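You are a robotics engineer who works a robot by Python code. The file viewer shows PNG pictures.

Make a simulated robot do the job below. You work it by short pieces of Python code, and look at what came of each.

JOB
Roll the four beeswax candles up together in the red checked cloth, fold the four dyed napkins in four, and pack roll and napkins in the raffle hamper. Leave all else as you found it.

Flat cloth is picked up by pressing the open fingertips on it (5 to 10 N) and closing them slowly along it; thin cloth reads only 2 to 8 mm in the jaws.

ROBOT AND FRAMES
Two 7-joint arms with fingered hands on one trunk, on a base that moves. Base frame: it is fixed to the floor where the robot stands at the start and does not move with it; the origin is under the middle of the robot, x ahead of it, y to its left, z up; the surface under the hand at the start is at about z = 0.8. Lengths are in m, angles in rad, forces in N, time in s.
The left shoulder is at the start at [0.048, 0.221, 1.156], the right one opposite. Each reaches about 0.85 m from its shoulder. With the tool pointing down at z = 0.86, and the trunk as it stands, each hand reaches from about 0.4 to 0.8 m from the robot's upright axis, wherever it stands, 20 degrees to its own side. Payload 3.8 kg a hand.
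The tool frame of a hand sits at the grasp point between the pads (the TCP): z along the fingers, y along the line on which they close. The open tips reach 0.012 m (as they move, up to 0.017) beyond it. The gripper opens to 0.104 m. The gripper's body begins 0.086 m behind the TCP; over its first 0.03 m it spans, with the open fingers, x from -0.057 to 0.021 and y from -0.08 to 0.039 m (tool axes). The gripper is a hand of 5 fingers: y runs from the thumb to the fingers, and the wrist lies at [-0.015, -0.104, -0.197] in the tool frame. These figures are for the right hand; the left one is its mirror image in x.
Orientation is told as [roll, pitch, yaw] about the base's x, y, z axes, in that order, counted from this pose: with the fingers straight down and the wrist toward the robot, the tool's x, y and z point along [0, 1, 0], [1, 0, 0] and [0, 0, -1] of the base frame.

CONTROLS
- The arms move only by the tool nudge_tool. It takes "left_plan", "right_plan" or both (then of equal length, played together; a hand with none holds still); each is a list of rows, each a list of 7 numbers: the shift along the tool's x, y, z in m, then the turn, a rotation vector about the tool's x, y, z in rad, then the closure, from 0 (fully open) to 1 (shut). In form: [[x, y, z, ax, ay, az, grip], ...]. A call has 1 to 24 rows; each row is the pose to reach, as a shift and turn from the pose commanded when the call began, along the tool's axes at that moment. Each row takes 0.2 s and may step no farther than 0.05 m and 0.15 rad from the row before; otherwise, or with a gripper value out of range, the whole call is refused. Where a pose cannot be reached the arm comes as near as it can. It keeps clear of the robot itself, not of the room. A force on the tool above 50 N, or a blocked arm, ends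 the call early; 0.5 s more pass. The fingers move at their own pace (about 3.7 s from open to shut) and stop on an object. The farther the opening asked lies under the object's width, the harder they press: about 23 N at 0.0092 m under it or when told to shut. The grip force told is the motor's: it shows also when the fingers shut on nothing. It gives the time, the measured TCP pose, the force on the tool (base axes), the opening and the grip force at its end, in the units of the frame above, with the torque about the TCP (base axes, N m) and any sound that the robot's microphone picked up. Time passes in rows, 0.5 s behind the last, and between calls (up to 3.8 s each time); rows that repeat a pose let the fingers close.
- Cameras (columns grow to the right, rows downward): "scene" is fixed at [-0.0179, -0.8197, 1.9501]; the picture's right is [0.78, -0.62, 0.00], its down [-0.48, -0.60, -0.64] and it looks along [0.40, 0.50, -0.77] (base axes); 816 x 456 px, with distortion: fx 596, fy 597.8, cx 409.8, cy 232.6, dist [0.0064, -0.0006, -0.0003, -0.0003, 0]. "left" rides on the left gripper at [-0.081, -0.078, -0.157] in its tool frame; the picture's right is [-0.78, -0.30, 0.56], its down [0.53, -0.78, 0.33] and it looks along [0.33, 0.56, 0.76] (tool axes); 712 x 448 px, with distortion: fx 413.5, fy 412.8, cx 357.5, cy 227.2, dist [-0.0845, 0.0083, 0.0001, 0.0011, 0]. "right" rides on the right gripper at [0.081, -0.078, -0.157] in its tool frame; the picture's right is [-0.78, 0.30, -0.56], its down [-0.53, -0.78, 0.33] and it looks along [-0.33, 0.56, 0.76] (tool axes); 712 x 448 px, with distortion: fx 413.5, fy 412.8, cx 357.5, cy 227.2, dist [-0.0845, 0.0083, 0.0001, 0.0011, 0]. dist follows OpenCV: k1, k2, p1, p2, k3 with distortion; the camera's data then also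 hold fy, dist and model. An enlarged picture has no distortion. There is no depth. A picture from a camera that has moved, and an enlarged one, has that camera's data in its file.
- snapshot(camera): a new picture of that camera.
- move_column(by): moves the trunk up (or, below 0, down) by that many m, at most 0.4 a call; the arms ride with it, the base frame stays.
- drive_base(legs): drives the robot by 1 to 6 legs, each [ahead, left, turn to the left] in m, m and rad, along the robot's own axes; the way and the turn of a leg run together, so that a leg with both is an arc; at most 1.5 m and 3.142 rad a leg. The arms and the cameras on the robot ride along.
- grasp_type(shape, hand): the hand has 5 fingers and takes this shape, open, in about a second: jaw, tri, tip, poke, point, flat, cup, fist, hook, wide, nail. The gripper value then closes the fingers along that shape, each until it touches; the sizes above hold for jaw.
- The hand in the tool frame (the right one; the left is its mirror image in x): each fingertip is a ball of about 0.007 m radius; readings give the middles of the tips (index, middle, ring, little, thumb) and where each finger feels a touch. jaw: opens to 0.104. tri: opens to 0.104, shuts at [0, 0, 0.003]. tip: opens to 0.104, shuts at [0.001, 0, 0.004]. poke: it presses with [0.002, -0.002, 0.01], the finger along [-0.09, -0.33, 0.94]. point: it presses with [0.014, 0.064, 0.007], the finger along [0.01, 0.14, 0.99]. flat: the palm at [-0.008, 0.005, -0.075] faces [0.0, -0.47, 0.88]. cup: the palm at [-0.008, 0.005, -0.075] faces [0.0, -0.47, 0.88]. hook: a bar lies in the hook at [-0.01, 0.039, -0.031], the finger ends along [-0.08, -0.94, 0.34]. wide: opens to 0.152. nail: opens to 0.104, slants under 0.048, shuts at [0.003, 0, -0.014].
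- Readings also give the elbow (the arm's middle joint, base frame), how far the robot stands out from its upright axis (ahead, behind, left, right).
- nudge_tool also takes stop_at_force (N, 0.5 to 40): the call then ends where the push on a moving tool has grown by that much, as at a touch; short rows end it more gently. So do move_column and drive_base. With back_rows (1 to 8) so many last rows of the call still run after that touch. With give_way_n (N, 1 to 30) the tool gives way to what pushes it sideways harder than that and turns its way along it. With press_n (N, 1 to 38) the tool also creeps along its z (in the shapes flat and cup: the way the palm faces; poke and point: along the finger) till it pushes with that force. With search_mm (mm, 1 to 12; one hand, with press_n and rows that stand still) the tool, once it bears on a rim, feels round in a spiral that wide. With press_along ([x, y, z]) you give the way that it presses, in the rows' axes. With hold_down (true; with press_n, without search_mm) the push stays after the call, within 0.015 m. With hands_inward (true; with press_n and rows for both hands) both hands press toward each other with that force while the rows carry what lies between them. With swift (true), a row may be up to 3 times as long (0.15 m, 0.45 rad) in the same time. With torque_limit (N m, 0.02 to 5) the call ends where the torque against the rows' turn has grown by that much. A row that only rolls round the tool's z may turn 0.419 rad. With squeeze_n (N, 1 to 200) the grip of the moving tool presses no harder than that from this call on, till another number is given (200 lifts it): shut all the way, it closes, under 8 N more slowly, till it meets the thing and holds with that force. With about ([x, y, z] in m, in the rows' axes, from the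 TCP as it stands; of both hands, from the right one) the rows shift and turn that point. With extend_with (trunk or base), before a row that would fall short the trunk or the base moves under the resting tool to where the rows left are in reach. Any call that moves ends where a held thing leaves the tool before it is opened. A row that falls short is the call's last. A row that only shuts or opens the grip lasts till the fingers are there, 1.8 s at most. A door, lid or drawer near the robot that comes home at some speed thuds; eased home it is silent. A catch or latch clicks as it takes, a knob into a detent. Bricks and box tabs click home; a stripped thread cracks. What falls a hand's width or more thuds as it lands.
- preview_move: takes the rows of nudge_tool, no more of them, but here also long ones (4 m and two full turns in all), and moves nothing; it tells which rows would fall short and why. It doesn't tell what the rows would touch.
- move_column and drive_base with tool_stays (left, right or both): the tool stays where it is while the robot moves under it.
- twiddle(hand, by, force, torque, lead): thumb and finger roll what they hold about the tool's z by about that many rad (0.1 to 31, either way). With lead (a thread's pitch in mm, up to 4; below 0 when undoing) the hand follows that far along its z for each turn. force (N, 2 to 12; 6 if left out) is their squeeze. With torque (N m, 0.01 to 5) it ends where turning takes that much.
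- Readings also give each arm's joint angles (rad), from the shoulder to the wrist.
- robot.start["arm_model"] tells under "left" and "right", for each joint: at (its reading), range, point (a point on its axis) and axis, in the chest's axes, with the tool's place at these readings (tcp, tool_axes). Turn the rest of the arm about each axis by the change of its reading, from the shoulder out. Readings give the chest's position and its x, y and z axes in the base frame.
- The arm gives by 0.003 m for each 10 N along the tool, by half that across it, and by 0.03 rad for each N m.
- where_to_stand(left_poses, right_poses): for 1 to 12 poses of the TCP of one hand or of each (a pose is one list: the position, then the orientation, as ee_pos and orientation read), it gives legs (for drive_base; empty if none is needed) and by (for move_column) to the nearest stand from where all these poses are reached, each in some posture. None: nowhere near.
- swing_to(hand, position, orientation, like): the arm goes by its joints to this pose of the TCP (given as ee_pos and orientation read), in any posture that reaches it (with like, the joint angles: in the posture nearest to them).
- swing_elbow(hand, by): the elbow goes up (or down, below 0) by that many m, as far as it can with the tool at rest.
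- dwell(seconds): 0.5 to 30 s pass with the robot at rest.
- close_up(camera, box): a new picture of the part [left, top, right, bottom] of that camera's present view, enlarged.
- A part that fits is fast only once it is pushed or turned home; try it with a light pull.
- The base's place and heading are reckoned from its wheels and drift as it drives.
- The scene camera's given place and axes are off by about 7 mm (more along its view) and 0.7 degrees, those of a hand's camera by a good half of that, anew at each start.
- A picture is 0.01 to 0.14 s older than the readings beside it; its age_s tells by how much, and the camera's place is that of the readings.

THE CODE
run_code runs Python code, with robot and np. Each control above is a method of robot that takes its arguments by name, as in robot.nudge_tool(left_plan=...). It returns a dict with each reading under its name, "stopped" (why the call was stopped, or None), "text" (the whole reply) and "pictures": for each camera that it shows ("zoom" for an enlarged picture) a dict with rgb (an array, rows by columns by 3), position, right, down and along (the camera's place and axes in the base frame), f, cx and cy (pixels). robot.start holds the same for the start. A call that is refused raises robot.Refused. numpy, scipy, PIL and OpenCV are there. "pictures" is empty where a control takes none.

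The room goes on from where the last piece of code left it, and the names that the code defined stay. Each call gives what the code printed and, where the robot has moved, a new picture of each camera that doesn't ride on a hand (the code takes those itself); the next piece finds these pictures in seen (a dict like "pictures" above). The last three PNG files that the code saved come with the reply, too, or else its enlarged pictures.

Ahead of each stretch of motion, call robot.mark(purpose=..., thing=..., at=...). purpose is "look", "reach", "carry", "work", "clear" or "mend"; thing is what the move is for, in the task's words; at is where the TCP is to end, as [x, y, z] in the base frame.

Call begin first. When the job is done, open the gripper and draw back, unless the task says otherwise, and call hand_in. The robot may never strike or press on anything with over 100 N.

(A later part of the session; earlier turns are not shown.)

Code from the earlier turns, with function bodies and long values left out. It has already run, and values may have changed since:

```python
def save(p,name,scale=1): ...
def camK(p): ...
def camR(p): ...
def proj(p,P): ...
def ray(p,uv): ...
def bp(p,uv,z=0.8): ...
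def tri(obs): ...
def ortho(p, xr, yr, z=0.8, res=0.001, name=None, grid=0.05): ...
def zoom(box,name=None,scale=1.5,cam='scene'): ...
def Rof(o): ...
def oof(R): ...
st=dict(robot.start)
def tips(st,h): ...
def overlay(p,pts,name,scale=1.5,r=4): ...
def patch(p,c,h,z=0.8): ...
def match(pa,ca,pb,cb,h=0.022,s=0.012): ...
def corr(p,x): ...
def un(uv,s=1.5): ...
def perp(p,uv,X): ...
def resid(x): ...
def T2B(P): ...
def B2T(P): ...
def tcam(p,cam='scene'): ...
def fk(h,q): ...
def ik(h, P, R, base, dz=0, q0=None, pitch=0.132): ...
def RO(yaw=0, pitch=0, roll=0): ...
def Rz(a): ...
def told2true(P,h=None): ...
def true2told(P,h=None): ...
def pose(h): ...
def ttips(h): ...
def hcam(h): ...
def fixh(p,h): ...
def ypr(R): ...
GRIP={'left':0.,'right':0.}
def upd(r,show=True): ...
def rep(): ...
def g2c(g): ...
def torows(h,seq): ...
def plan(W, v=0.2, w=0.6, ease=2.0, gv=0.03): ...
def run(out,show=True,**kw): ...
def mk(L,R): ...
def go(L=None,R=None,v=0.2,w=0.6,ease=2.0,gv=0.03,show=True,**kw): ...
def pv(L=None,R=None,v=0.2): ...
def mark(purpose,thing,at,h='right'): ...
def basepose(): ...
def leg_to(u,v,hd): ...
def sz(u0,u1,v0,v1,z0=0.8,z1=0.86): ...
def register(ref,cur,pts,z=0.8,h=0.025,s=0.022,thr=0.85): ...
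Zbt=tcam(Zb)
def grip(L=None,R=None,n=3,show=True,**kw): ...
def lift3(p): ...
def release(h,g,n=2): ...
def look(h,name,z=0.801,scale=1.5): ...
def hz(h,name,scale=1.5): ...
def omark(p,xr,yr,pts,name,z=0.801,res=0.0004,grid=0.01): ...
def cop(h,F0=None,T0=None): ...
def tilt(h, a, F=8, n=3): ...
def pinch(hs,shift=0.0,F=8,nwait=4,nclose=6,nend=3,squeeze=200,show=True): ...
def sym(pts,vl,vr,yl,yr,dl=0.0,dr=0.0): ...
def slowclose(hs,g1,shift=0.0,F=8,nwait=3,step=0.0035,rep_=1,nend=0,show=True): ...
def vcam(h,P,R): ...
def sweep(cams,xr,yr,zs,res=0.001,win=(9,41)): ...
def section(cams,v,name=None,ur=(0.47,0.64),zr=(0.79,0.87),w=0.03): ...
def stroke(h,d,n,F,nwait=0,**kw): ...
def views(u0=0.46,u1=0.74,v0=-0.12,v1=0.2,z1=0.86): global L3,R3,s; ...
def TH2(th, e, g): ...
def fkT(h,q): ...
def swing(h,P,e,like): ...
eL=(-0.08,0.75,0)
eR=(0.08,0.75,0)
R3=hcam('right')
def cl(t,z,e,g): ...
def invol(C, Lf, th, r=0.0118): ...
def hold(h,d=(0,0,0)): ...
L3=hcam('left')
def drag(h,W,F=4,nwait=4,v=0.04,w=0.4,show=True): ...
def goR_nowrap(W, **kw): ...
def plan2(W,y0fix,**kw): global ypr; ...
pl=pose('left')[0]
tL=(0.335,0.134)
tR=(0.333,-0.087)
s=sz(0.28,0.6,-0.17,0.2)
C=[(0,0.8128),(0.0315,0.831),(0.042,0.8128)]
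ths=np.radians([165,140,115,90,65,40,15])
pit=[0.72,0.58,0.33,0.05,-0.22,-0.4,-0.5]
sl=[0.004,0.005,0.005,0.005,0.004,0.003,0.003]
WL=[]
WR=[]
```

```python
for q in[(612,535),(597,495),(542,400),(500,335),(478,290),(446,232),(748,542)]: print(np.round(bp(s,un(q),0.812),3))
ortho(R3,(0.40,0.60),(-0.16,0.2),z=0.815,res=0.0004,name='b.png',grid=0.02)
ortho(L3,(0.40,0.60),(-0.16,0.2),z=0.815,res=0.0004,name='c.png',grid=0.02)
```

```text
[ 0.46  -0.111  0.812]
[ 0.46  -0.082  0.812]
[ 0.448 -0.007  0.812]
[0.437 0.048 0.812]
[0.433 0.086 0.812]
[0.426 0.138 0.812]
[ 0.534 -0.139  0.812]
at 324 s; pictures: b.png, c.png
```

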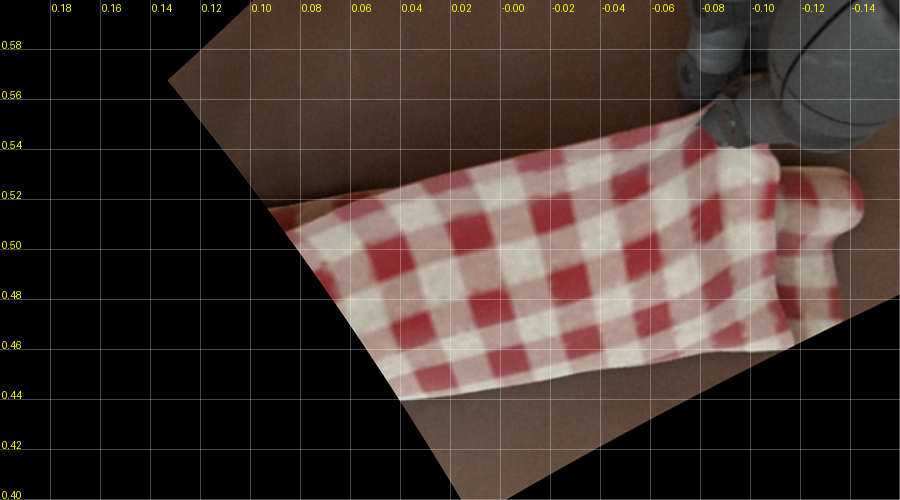

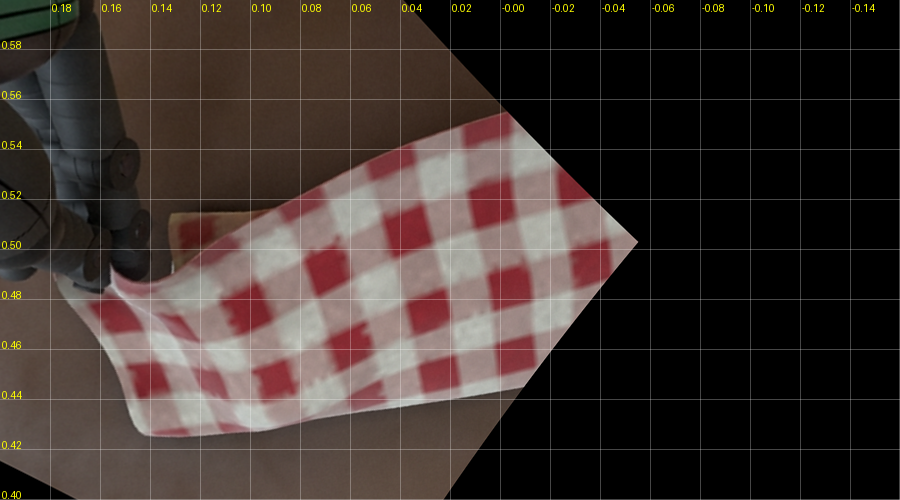

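```python
fL=(-0.08,-0.5,0);fR=(0.08,-0.5,0)
go([((0.505,0.143,0.850),fL,0),((0.510,0.142,0.842),fL,0)],[((0.557,-0.072,0.845),fR,0),((0.553,-0.073,0.827),fR,0)],v=0.04)
mark('clear','roll of candles',(0.55,-0.08,0.89))
go([((0.513,0.143,0.845),fL,0.016),((0.528,0.152,0.858),fL,0.024),((0.52,0.175,0.90),(-0.08,-0.3),0.03)],
   [((0.556,-0.073,0.830),fR,0.016),((0.57,-0.075,0.85),(0.08,-0.42),0.024),((0.555,-0.085,0.90),(0.08,-0.25),0.03)],v=0.08,gv=0.026)
views(0.36,0.62,-0.17,0.2,0.9)
```

```text
t 325.5 stopped None
  left [0.5098 0.1419 0.8422] ypr [-0.082 -0.501  0.   ] F [0.2 0.2 0.7] gap 0.0 gf 23.3
  right [ 0.5531 -0.0736  0.8263] ypr [ 0.078 -0.499  0.   ] F [-0.8  0.4  0. ] gap 0.0 gf 22.8
  | left joints allow a turn about the tool's z of: [1.571, -1.571] | right joints allow a turn about the tool's z of: [1.047, -1.047]
t 329.1 stopped None
  left [0.5199 0.1748 0.9   ] ypr [-0.08  -0.306  0.004] F [0.4 0.3 0.6] gap 0.0285 gf 0.0
  right [ 0.5554 -0.085   0.8993] ypr [ 0.082 -0.255  0.002] F [-0.4 -0.1 -0.4] gap 0.0302 gf 0.0
  | left joints allow a turn about the tool's z of: [2.094, -2.094] | right joints allow a turn about the tool's z of: [1.745, -1.745]
at 329 s; pictures: scene, a.png, b.png, c.png
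```

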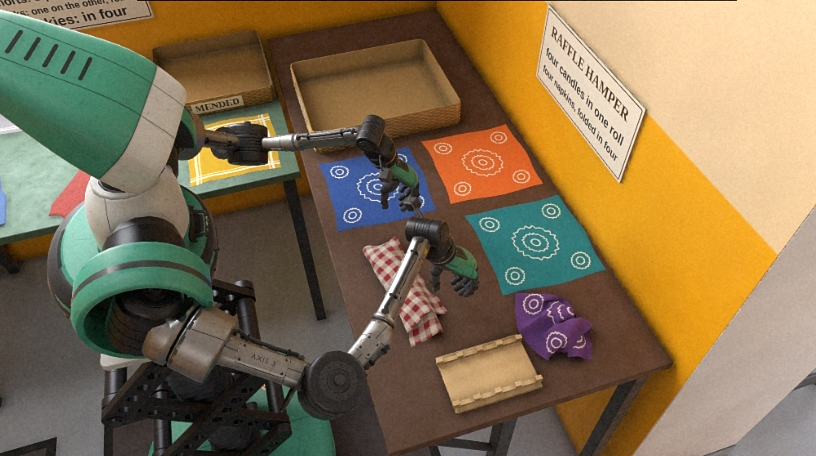

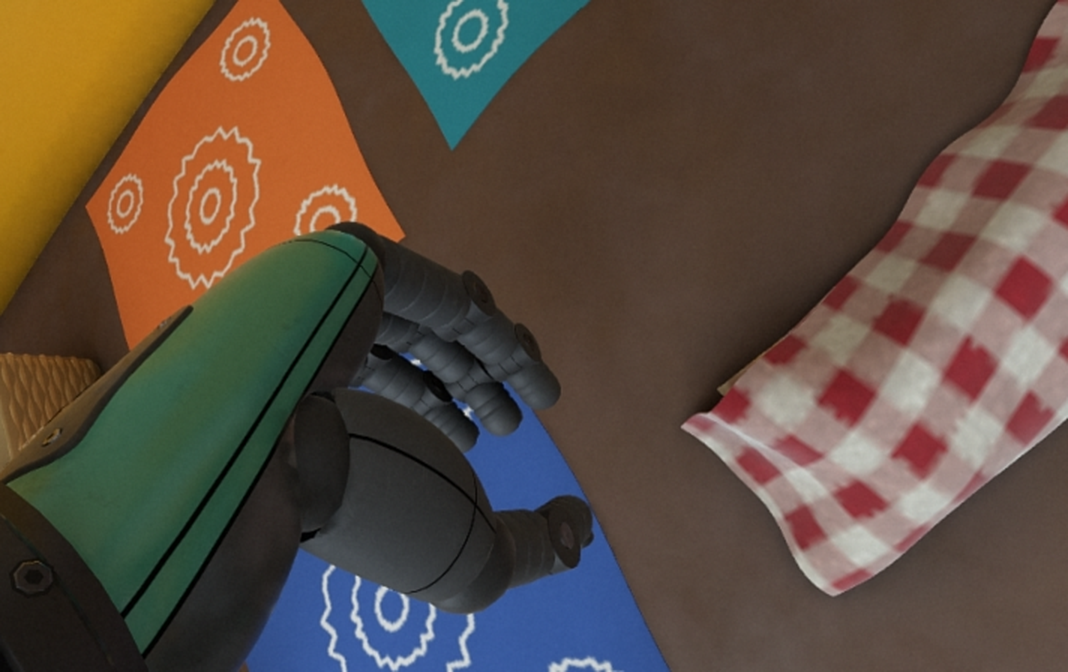

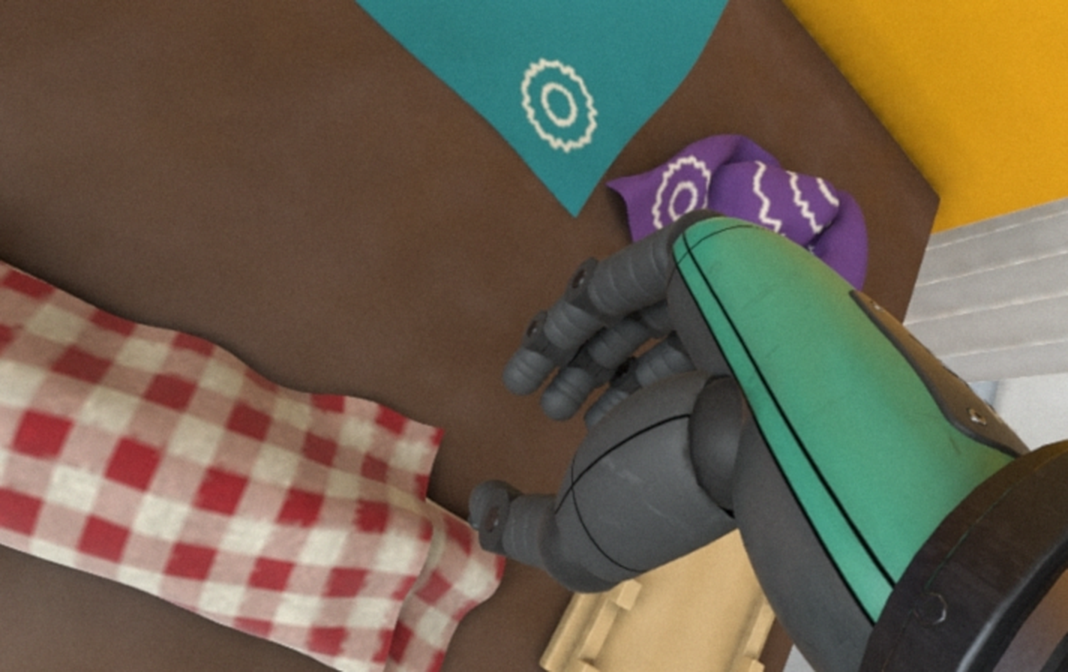

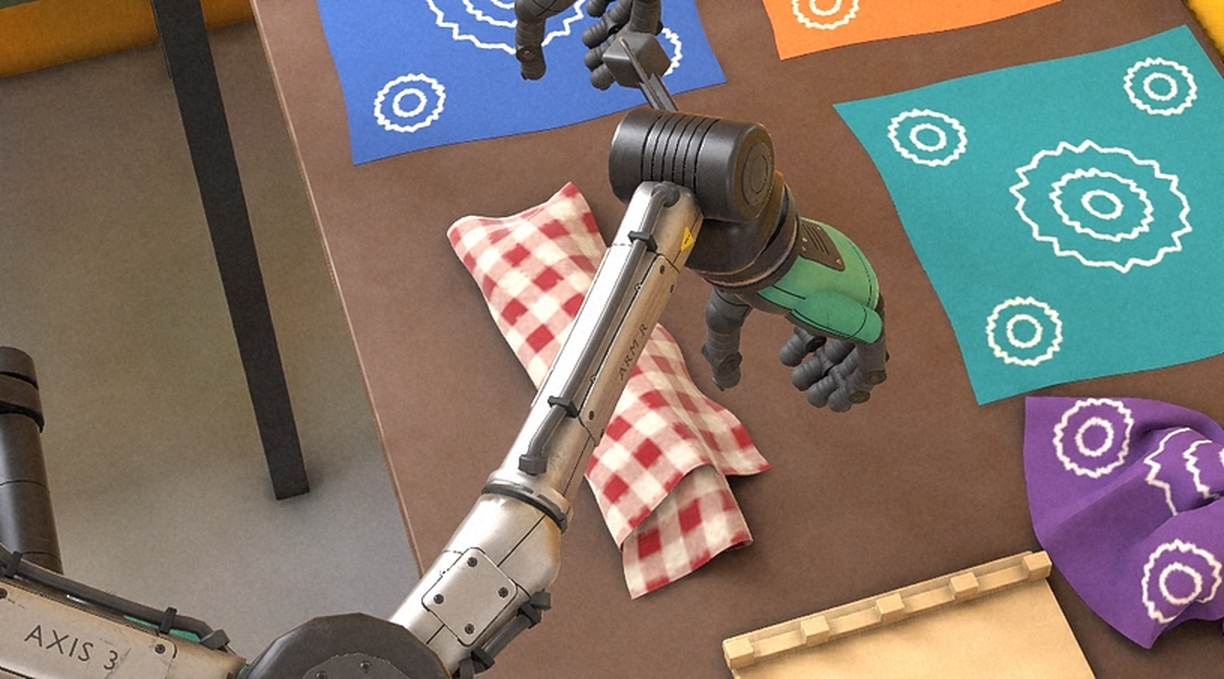

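```python
sB=sz(0.36,0.68,0.19,0.52,0.8,0.81);sO=sz(0.66,0.98,0.19,0.52,0.8,0.81);sT=sz(0.68,1.0,-0.12,0.2,0.8,0.81);sP=sz(0.66,0.92,-0.33,-0.06,0.8,0.85)
save(sP,'a.png',1.5)
zr=fixh(zoom([380,20,620,230],cam='right'),'right');save(zr,'b.png',1.5)
sA=sz(0.34,1.0,-0.36,0.9,0.8,0.81)
ortho(sA,(0.25,1.02),(-0.38,0.92),z=0.801,res=0.001,name='c.png',grid=0.05)
```

```text
at 329 s; pictures: a.png, b.png, c.png
```

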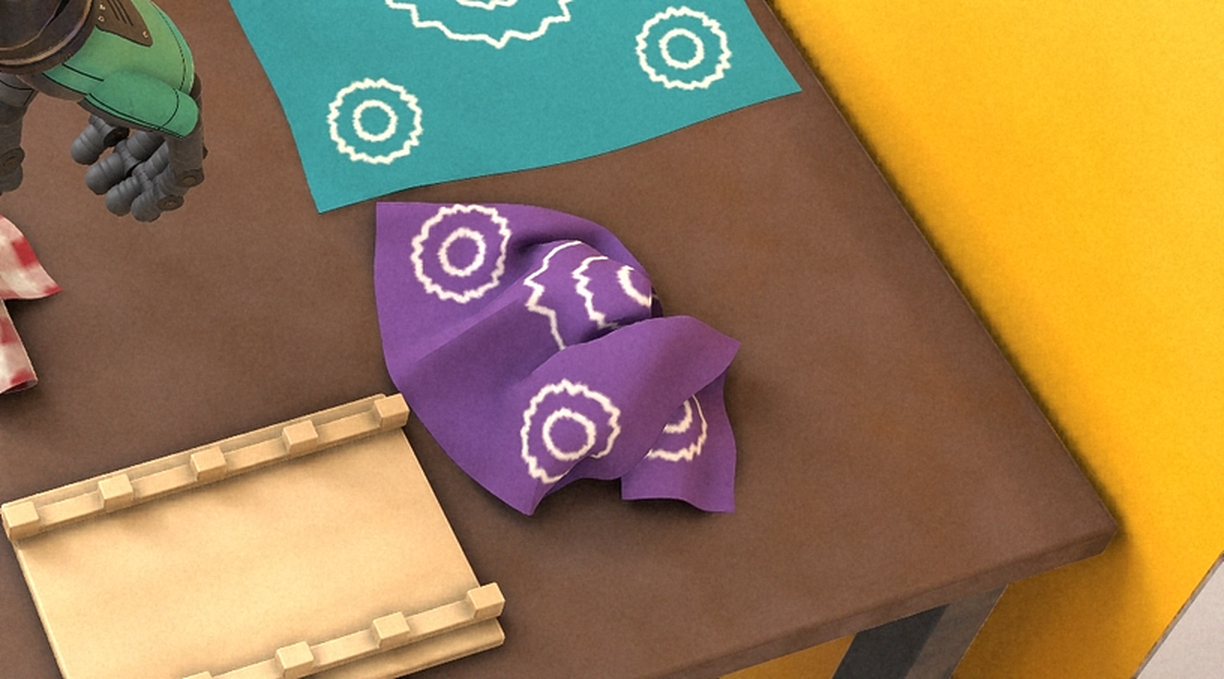

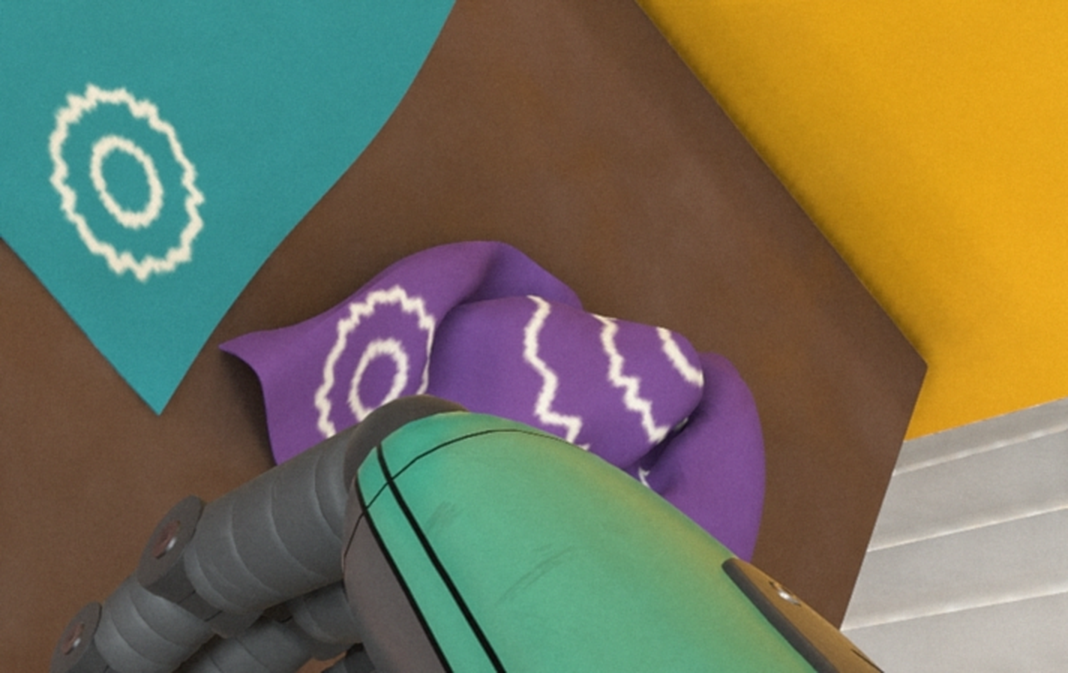

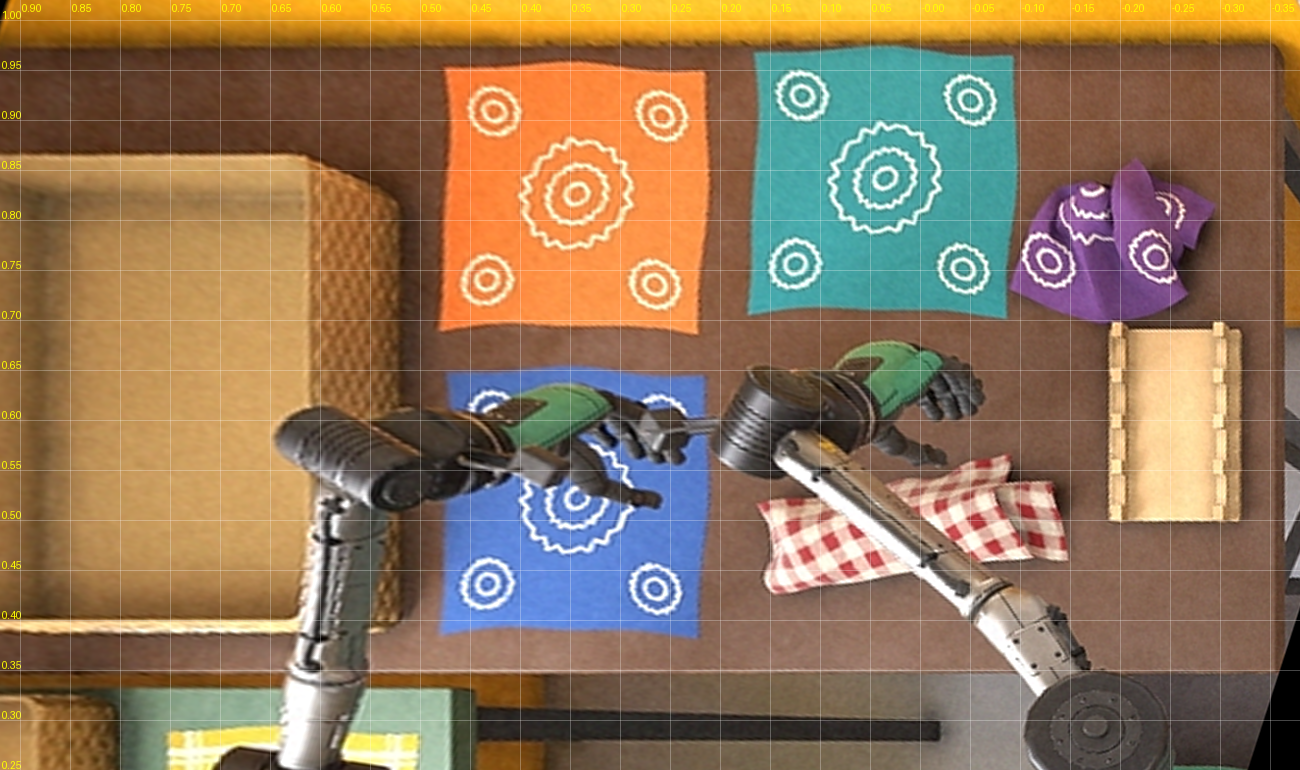

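```python
yL,yR=-0.12,0.12
for dv in(0,0.10):
    print('dv',dv)
    pv(L=[((0.514,0.45-dv,0.87),(yL,0),0.05),((0.514,0.45-dv,0.815),),((0.514,0.45-dv,0.95),),((0.50,0.45-dv,0.92),),((0.38,0.45-dv,0.825),(yL,0.4))],
       R=[((0.514,0.245-dv,0.87),(yR,0),0.05),((0.514,0.245-dv,0.815),),((0.514,0.245-dv,0.95),),((0.50,0.245-dv,0.92),),((0.38,0.245-dv,0.825),(yR,0.4))])
b=basepose()
for bb in([0.012,0.02,0],[0.012,0.12,0],[0.12,0.12,0],[0.11,0.12,0.2]):
  for u in (0.514,0.82):
    o=[]
    for h,v,yw in(('left',0.45,yL),('right',0.245,yR)):
        q,ep,er,el=ik(h,(u,v,0.815),RO(yw,0),np.array(bb),0.05,np.array([1.0,0.3,-1.0,1.3,0.4,-1.2,0.8]));o.append((np.round(q,2),round(ep,3),round(er,2)))
    print(bb,u,o)
```

```text
dv 0
26 rows; every row is in reach
left fingertips at the last pose, as now bent (base frame): [[0.532, 0.277, 0.828], [0.54, 0.292, 0.828], [0.545, 0.307, 0.832], [0.55, 0.322, 0.843], [0.498, 0.301, 0.812]]
right fingertips at the last pose, as now bent (base frame): [[0.464, 0.099, 0.827], [0.46, 0.082, 0.827], [0.455, 0.066, 0.831], [0.448, 0.052, 0.843], [0.421, 0.102, 0.811]]
dv 0.1
21 rows; every row is in reach
left fingertips at the last pose, as now bent (base frame): [[0.498, 0.183, 0.829], [0.505, 0.198, 0.828], [0.511, 0.213, 0.832], [0.515, 0.228, 0.844], [0.464, 0.207, 0.812]]
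right fingertips at the last pose, as now bent (base frame): [[0.429, 0.005, 0.827], [0.426, -0.012, 0.827], [0.421, -0.028, 0.832], [0.414, -0.042, 0.843], [0.387, 0.008, 0.811]]
[0.012, 0.02, 0] 0.514 [(array([ 0.1 ,  0.97, -0.05,  1.64,  0.99, -0.9 , -0.04]), np.float64(0.0), np.float64(0.0)), (array([ 1.05, -0.33, -1.35,  0.94,  0.23, -1.25,  1.2 ]), np.float64(0.0), np.float64(0.0))]
[0.012, 0.02, 0] 0.82 [(array([ 1.28,  0.36, -0.5 ,  0.19,  0.93, -0.52, -0.56]), np.float64(0.067), np.float64(0.23)), (array([ 1.34, -0.37, -1.57,  0.27,  0.65, -0.45,  1.04]), np.float64(0.135), np.float64(0.34))]
[0.012, 0.12, 0] 0.514 [(array([ 0.32,  1.12, -0.5 ,  1.84,  0.78, -0.83,  0.46]), np.float64(0.0), np.float64(0.0)), (array([ 0.89,  0.02, -1.21,  1.4 ,  0.14, -1.36,  1.09]), np.float64(0.0), np.float64(0.0))]
[0.012, 0.12, 0] 0.82 [(array([ 1.31,  0.26, -0.8 ,  0.19,  1.05, -0.52, -0.34]), np.float64(0.05), np.float64(0.17)), (array([ 1.34, -0.32, -1.49,  0.19,  0.76, -0.46,  0.81]), np.float64(0.097), np.float64(0.26))]
[0.12, 0.12, 0] 0.514 [(array([ 0.75,  1.6 , -1.29,  2.18,  0.49, -0.56,  1.08]), np.float64(0.0), np.float64(0.0)), (array([ 0.74,  0.1 , -1.32,  1.74,  0.01, -1.57,  1.22]), np.float64(0.0), np.float64(0.0))]
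[0.12, 0.12, 0] 0.82 [(array([ 1.05,  0.49, -0.67,  0.75,  0.88, -0.84, -0.13]), np.float64(0.0), np.float64(0.0)), (array([ 1.34, -0.37, -1.56,  0.23,  0.86, -0.65,  0.81]), np.float64(0.027), np.float64(0.1))]
[0.11, 0.12, 0.2] 0.514 [(array([ 0.68,  1.23, -1.03,  2.03,  0.7 , -0.75,  0.66]), np.float64(0.0), np.float64(0.0)), (array([ 0.69,  0.27, -1.21,  1.86,  0.  , -1.62,  1.29]), np.float64(0.0), np.float64(0.0))]
[0.11, 0.12, 0.2] 0.82 [(array([ 1.32,  0.08, -0.83,  0.19,  1.05, -0.64, -0.39]), np.float64(0.016), np.float64(0.06)), (array([ 1.31, -0.23, -0.93,  0.19,  0.37, -0.75,  0.7 ]), np.float64(0.005), np.float64(0.02))]
at 329 s; pictures: scene
```

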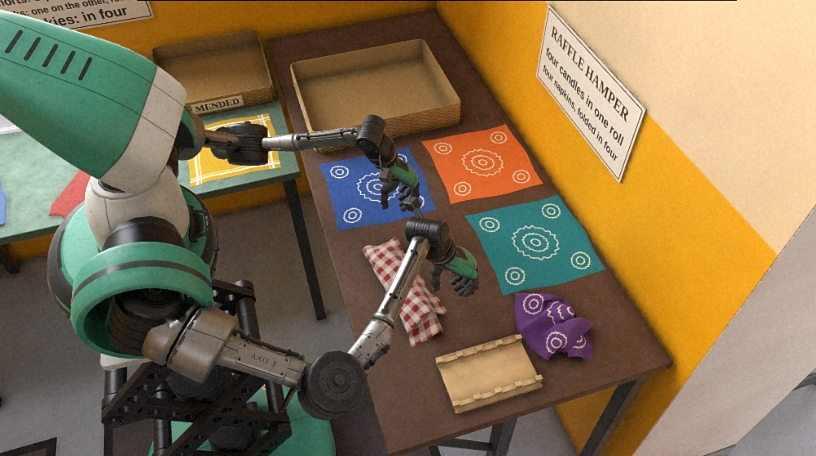

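```python
mark('reach','blue napkin',(0.514,0.245,0.815))
upd(robot.drive_base(legs=[leg_to(0.012,0.118,0.0)]),False);print(basepose())
go(L=[((0.515,0.41,0.885),(yL,-0.1),0.045),((0.514,0.448,0.85),(yL,0.0),0.05)],R=[((0.525,0.19,0.885),(yR,-0.08),0.045),((0.514,0.243,0.85),(yR,0.0),0.05)],v=[0.2,0.1])
L3=hcam('left');R3=hcam('right')
pts=[(0.436,0.433),(0.43,0.267),(0.60,0.26),(0.605,0.428),(0.521,0.345),(0.74,0.267),(0.74,0.433)]
print(register(Zbt,L3,pts),register(Zbt,R3,pts))
omark(L3,(0.36,0.68),(0.18,0.54),ttips('left'),'a.png',z=0.801,res=0.0005)
omark(R3,(0.36,0.68),(0.18,0.54),ttips('right'),'b.png',z=0.801,res=0.0005)
s=sz(0.36,0.68,0.19,0.52,0.8,0.88);overlay(s,np.r_[ttips('left'),ttips('right')],'c.png')
```

```text
[0.0068 0.1181 0.0008]
t 333.1 stopped None
  left [0.5138 0.4484 0.8498] ypr [-0.124 -0.     0.004] F [0.5 0.4 0.8] gap 0.049 gf 0.0
  right [0.5137 0.2431 0.8502] ypr [ 0.121  0.002 -0.002] F [-0.2  0.  -0.3] gap 0.0493 gf 0.1
  | left joints allow a turn about the tool's z of: [2.967, -3.491] | right joints allow a turn about the tool's z of: [0.873, -1.92]
[[ 0.74    0.433   0.0035 -0.0005  0.9842]] [[ 0.74    0.267  -0.0015 -0.001   0.9788]]
at 333 s; pictures: scene, a.png, b.png, c.png
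```

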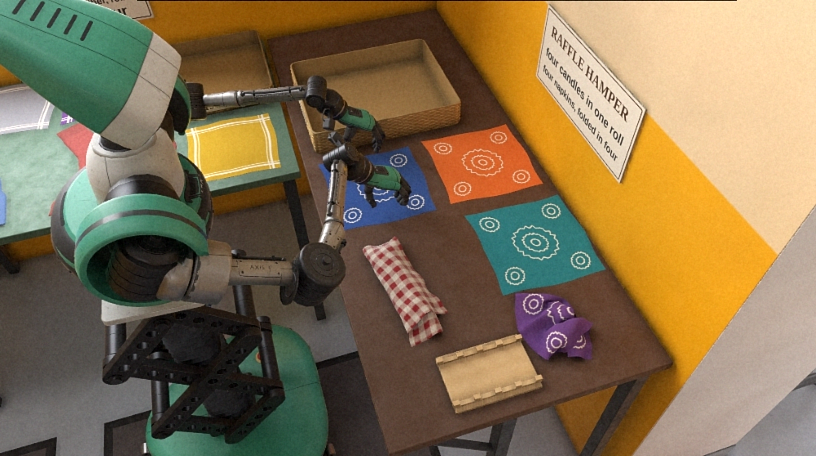

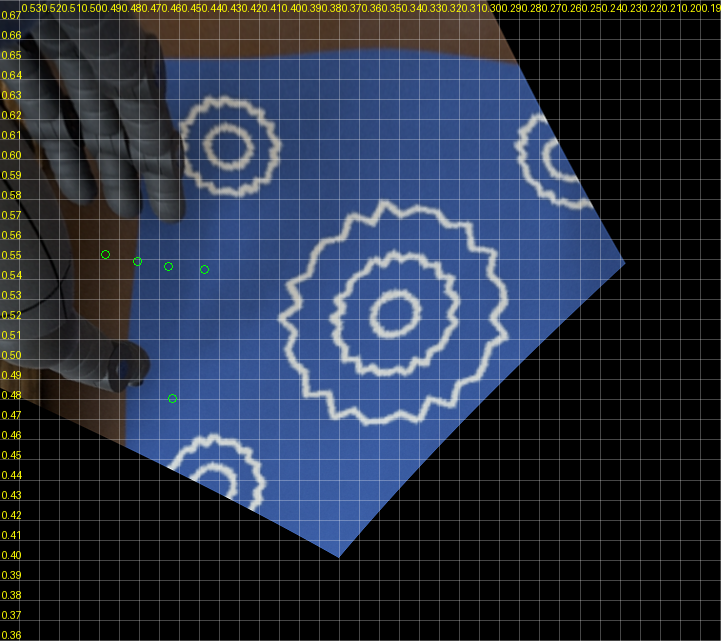

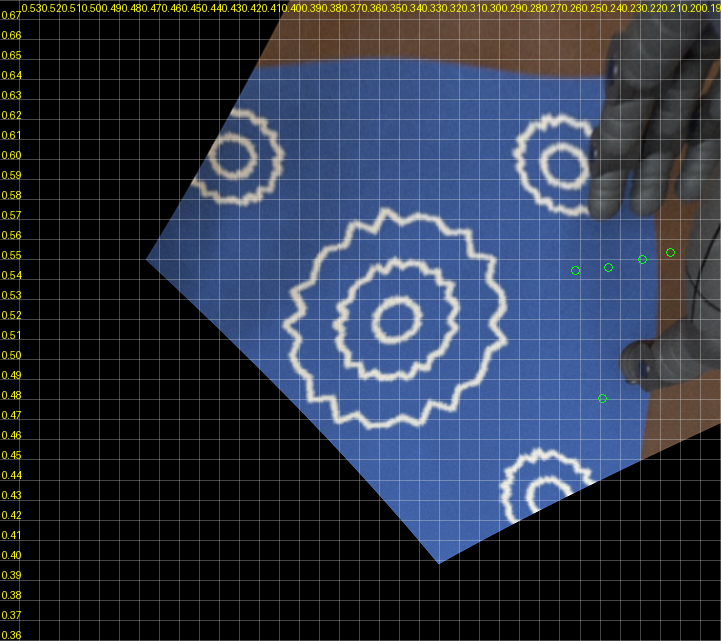

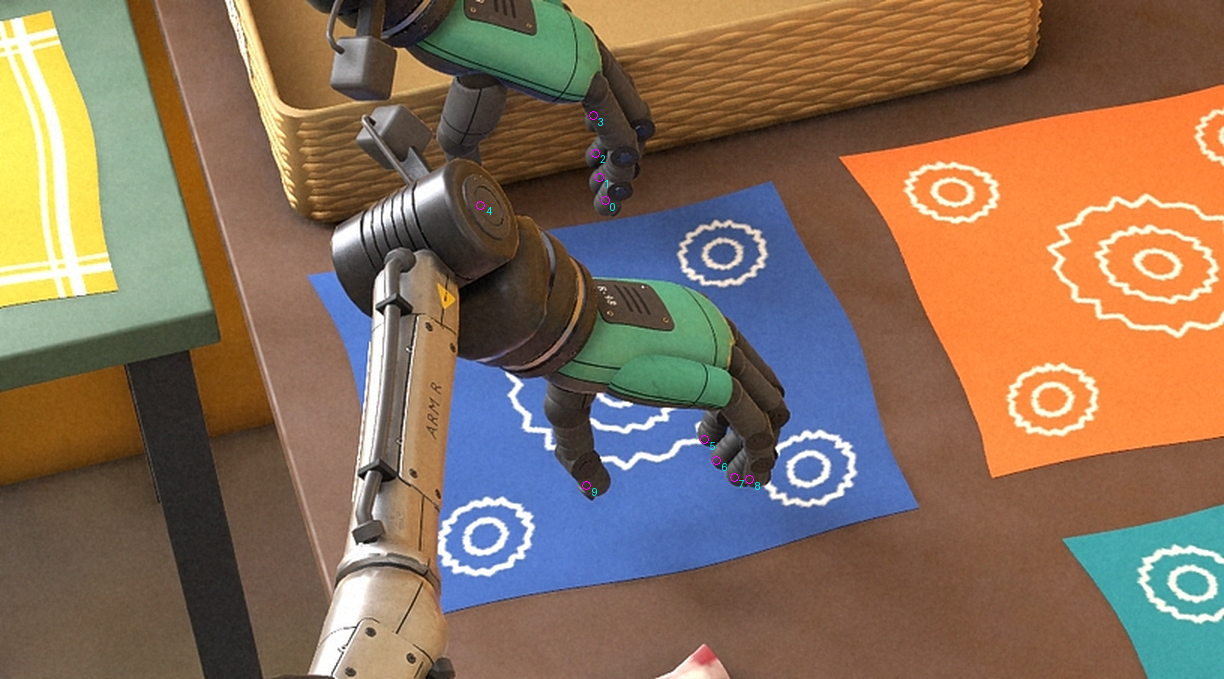

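```python
go(L=[((0.516,0.448,0.8195),(yL,0.005),0.05)],R=[((0.514,0.243,0.8165),(yR,0.005),0.05)],v=0.07,show=False)
Z0={h:(st[h+'_ft_force'],st[h+'_torque']) for h in('left','right')}
grip(L=0.05,R=0.05,n=5,press_n=8)
for h in Z0: print(h,cop(h,*Z0[h]))
```

```text
t 335.8 stopped None
  left [0.5165 0.4469 0.8149] ypr [-0.115  0.007 -0.004] F [0.9 1.6 7.8] gap 0.05 gf 0.1
  right [0.5147 0.2435 0.8109] ypr [ 0.121  0.004 -0.   ] F [ 0.  -0.4  9.3] gap 0.05 gf 0.1
  | left_mean force: [1.16, 0.69, 4.89] | right_mean force: [-0.1, -0.25, 5.15] | left joints allow a turn about the tool's z of: [2.269, -3.142] | right joints allow a turn about the tool's z of: [0.873, -1.745]
left ('F', array([ 1.2,  0.3, -7.1]), 'cop x,y', np.float64(-0.0007), np.float64(-0.0043))
right ('F', array([-0.6,  0.2, -9.4]), 'cop x,y', np.float64(0.0018), np.float64(-0.0312))
at 336 s; pictures: scene
```

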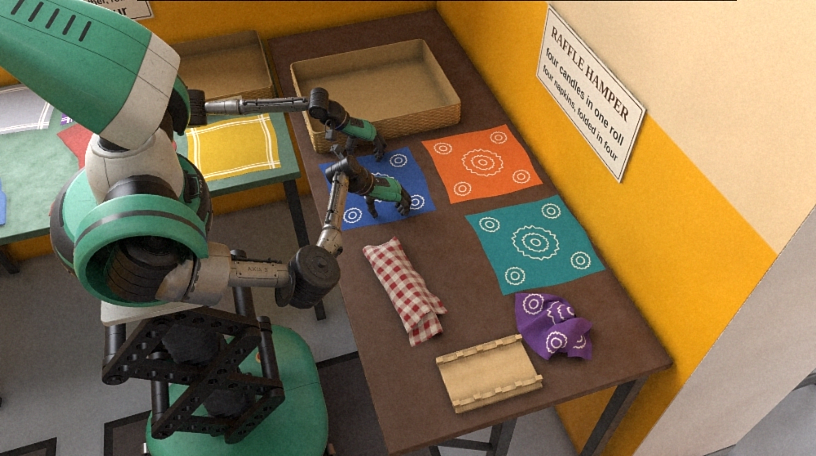

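```python
tilt('right',-0.025,F=8,n=3)
c=cop('right',*Z0['right']);print(c)
if -0.024<c[-1]<0.024:
    slowclose(('left','right'),0.02,rep_=2,nwait=0)
    for h in Z0: print(h,cop(h,*Z0[h]))
views(0.36,0.68,0.19,0.52,0.88)
```

```text
t 336.9 stopped None
  left [0.5166 0.4467 0.8153] ypr [-0.116  0.007 -0.001] F [0.4 1.3 8.2] gap 0.0495 gf 0.1
  right [0.5147 0.2437 0.8109] ypr [ 0.122 -0.01   0.   ] F [ 0.4 -0.5  7.1] gap 0.0498 gf 0.1
  | left_mean force: [1.04, 1.48, 8.87] | left_touch: [-, -, -, -, [-0.0028, -0.0378, 0.0117]] | right_mean force: [0.1, -0.84, 7.68] | right joints allow a turn about the tool's z of: [0.698, -1.745]
('F', array([-0.7,  0.4, -7.2]), 'cop x,y', np.float64(-0.0058), np.float64(0.0354))
at 337 s; pictures: scene, a.png, b.png, c.png
```

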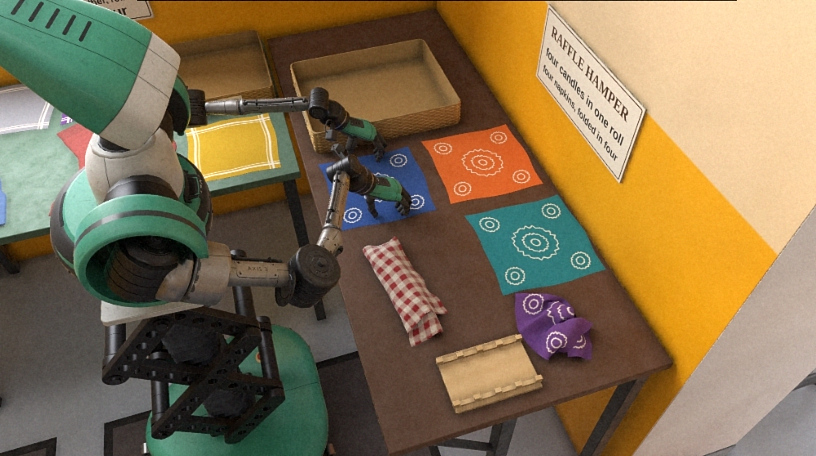

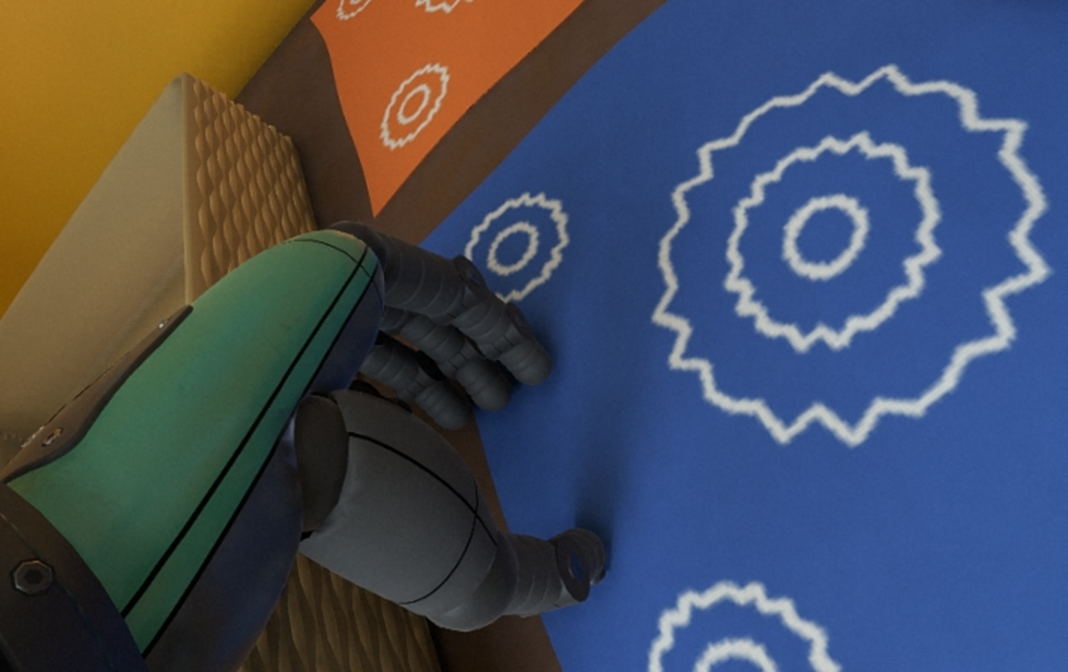

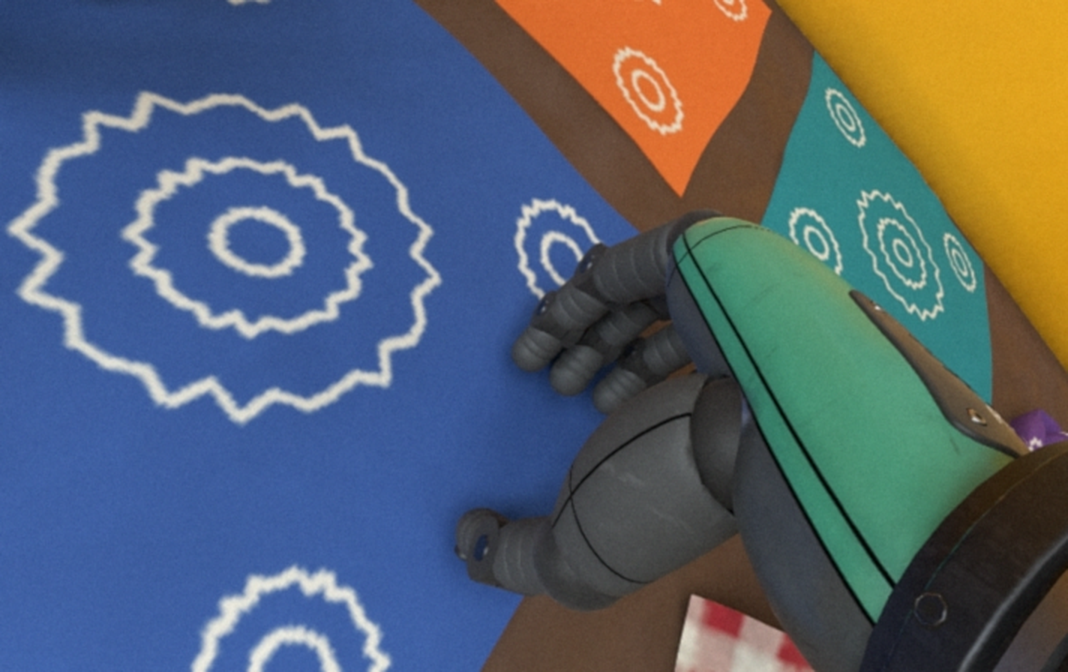

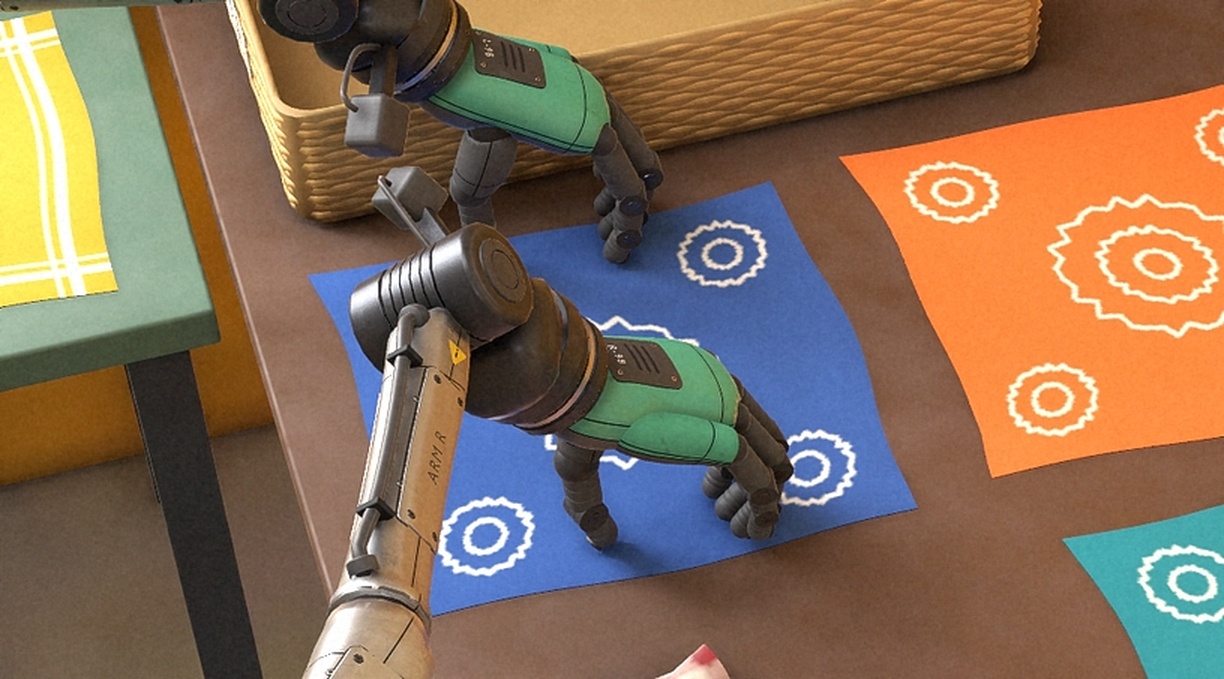

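```python
tilt('right',0.012,F=8,n=2)
c=cop('right',*Z0['right']);print(c)
slowclose(('left','right'),0.02,rep_=2,nwait=0)
for h in Z0: print(h,cop(h,*Z0[h]))
views(0.36,0.68,0.19,0.52,0.88)
```

```text
t 337.8 stopped None
  left [0.5164 0.447  0.8153] ypr [-0.115  0.008 -0.002] F [-0.   1.2  8.1] gap 0.0498 gf 0.1
  right [0.5144 0.2439 0.811 ] ypr [0.124 0.005 0.002] F [-0.2  0.6  7.5] gap 0.049 gf 0.0
  | right joints allow a turn about the tool's z of: [0.698, -1.745]
('F', array([ 0.4,  0. , -7.6]), 'cop x,y', np.float64(-0.0002), np.float64(0.0296))
t 340.6 stopped stopped in row 10 (right hand): the held thing left the tool; the commanded pose is now the measured one
  left [0.5182 0.4466 0.8146] ypr [-0.115  0.016 -0.005] F [0.3 0.3 1.9] gap 0.0257 gf 4.8
  right [0.5164 0.2445 0.8114] ypr [0.124 0.004 0.002] F [0.3 0.2 2.7] gap 0.0307 gf 0.1
  | left_mean force: [1.32, -0.49, 7.33] | right_mean force: [0.88, 0.2, 7.51] | left joints allow a turn about the tool's z of: [2.269, -3.316] | right joints allow a turn about the tool's z of: [0.698, -1.745] | stopped in row 10 (right hand): the held thing left the tool; the commanded pose is now the measured one
left ('F', array([-0.1, -0.2, -1.2]), 'cop x,y', np.float64(-0.0066), np.float64(0.0052))
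right ('F', array([ 0. ,  0.5, -2.8]), 'cop x,y', np.float64(-0.0036), np.float64(-0.0012))
at 341 s; pictures: scene, a.png, b.png, c.png
```

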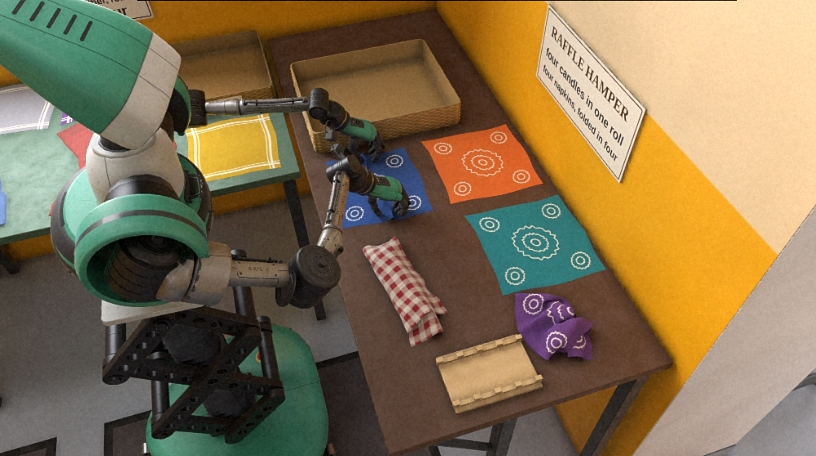

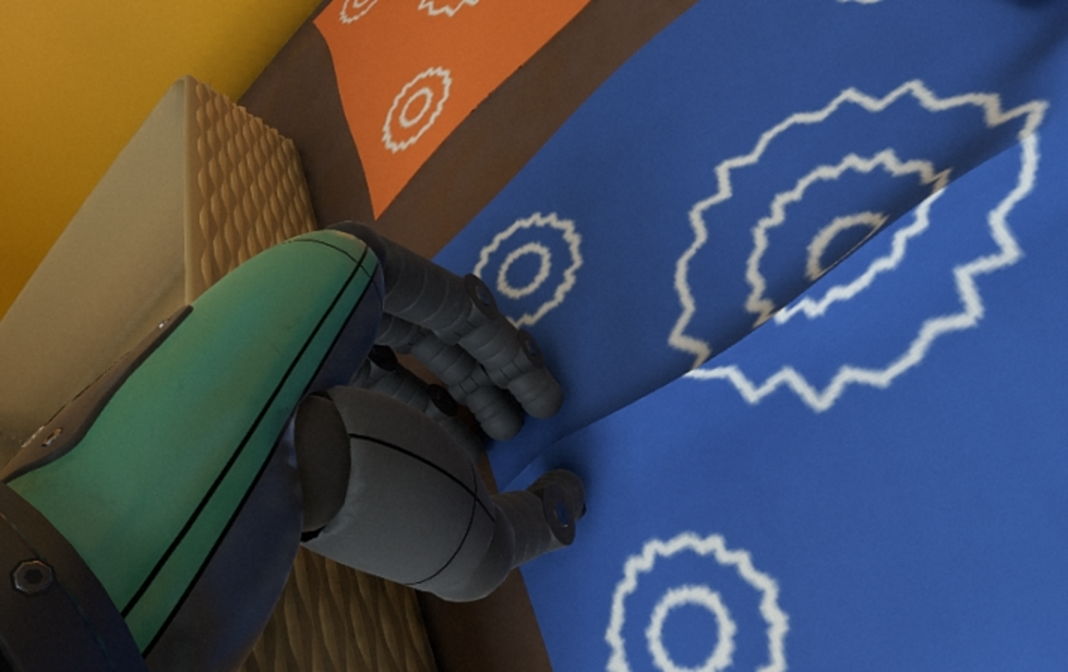

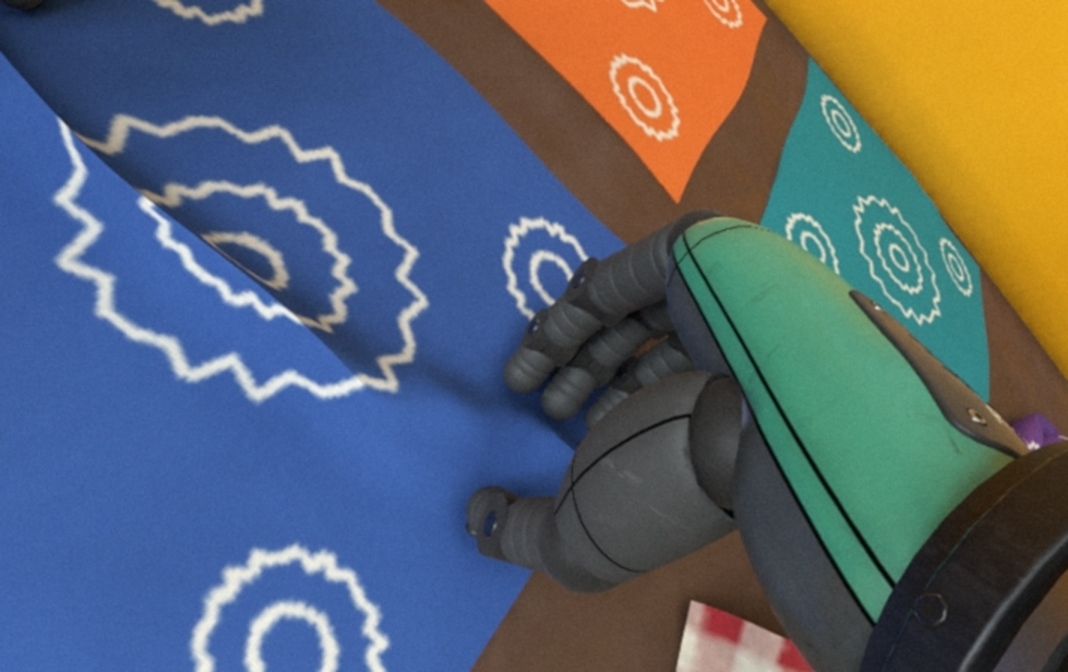

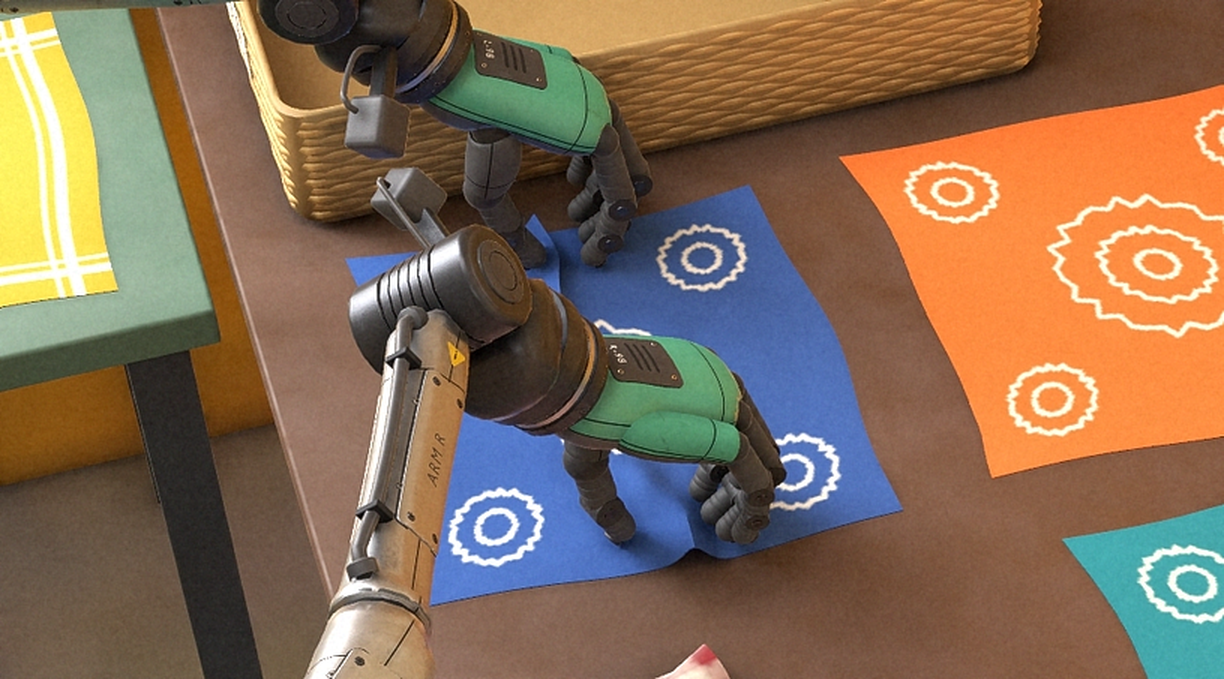

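```python
GRIP['left']=g2c(0.026);GRIP['right']=g2c(0.029)
r=slowclose(('left','right'),0.0,rep_=2,nwait=3,step=0.004,nend=2)
hz('left','a.png');hz('right','b.png');s=sz(0.36,0.68,0.19,0.52,0.8,0.88);save(s,'c.png',1.5)
```

```text
t 346.1 stopped stopped in row 19 (left hand): the held thing left the tool; the commanded pose is now the measured one
  left [0.5202 0.4466 0.8157] ypr [-0.115  0.026 -0.007] F [0.9 0.2 4.7] gap 0.0 gf 0.1
  right [0.5178 0.2452 0.8103] ypr [0.126 0.014 0.005] F [-0.7  0.6  1.7] gap 0.006 gf 22.9
  | left_mean force: [1.33, -0.68, 7.5] | right_mean force: [0.76, 0.28, 7.33] | left joints allow a turn about the tool's z of: [2.269, -3.316] | right joints allow a turn about the tool's z of: [0.698, -1.745] | stopped in row 19 (left hand): the held thing left the tool; the commanded pose is now the measured one
at 346 s; pictures: scene, a.png, b.png, c.png
```

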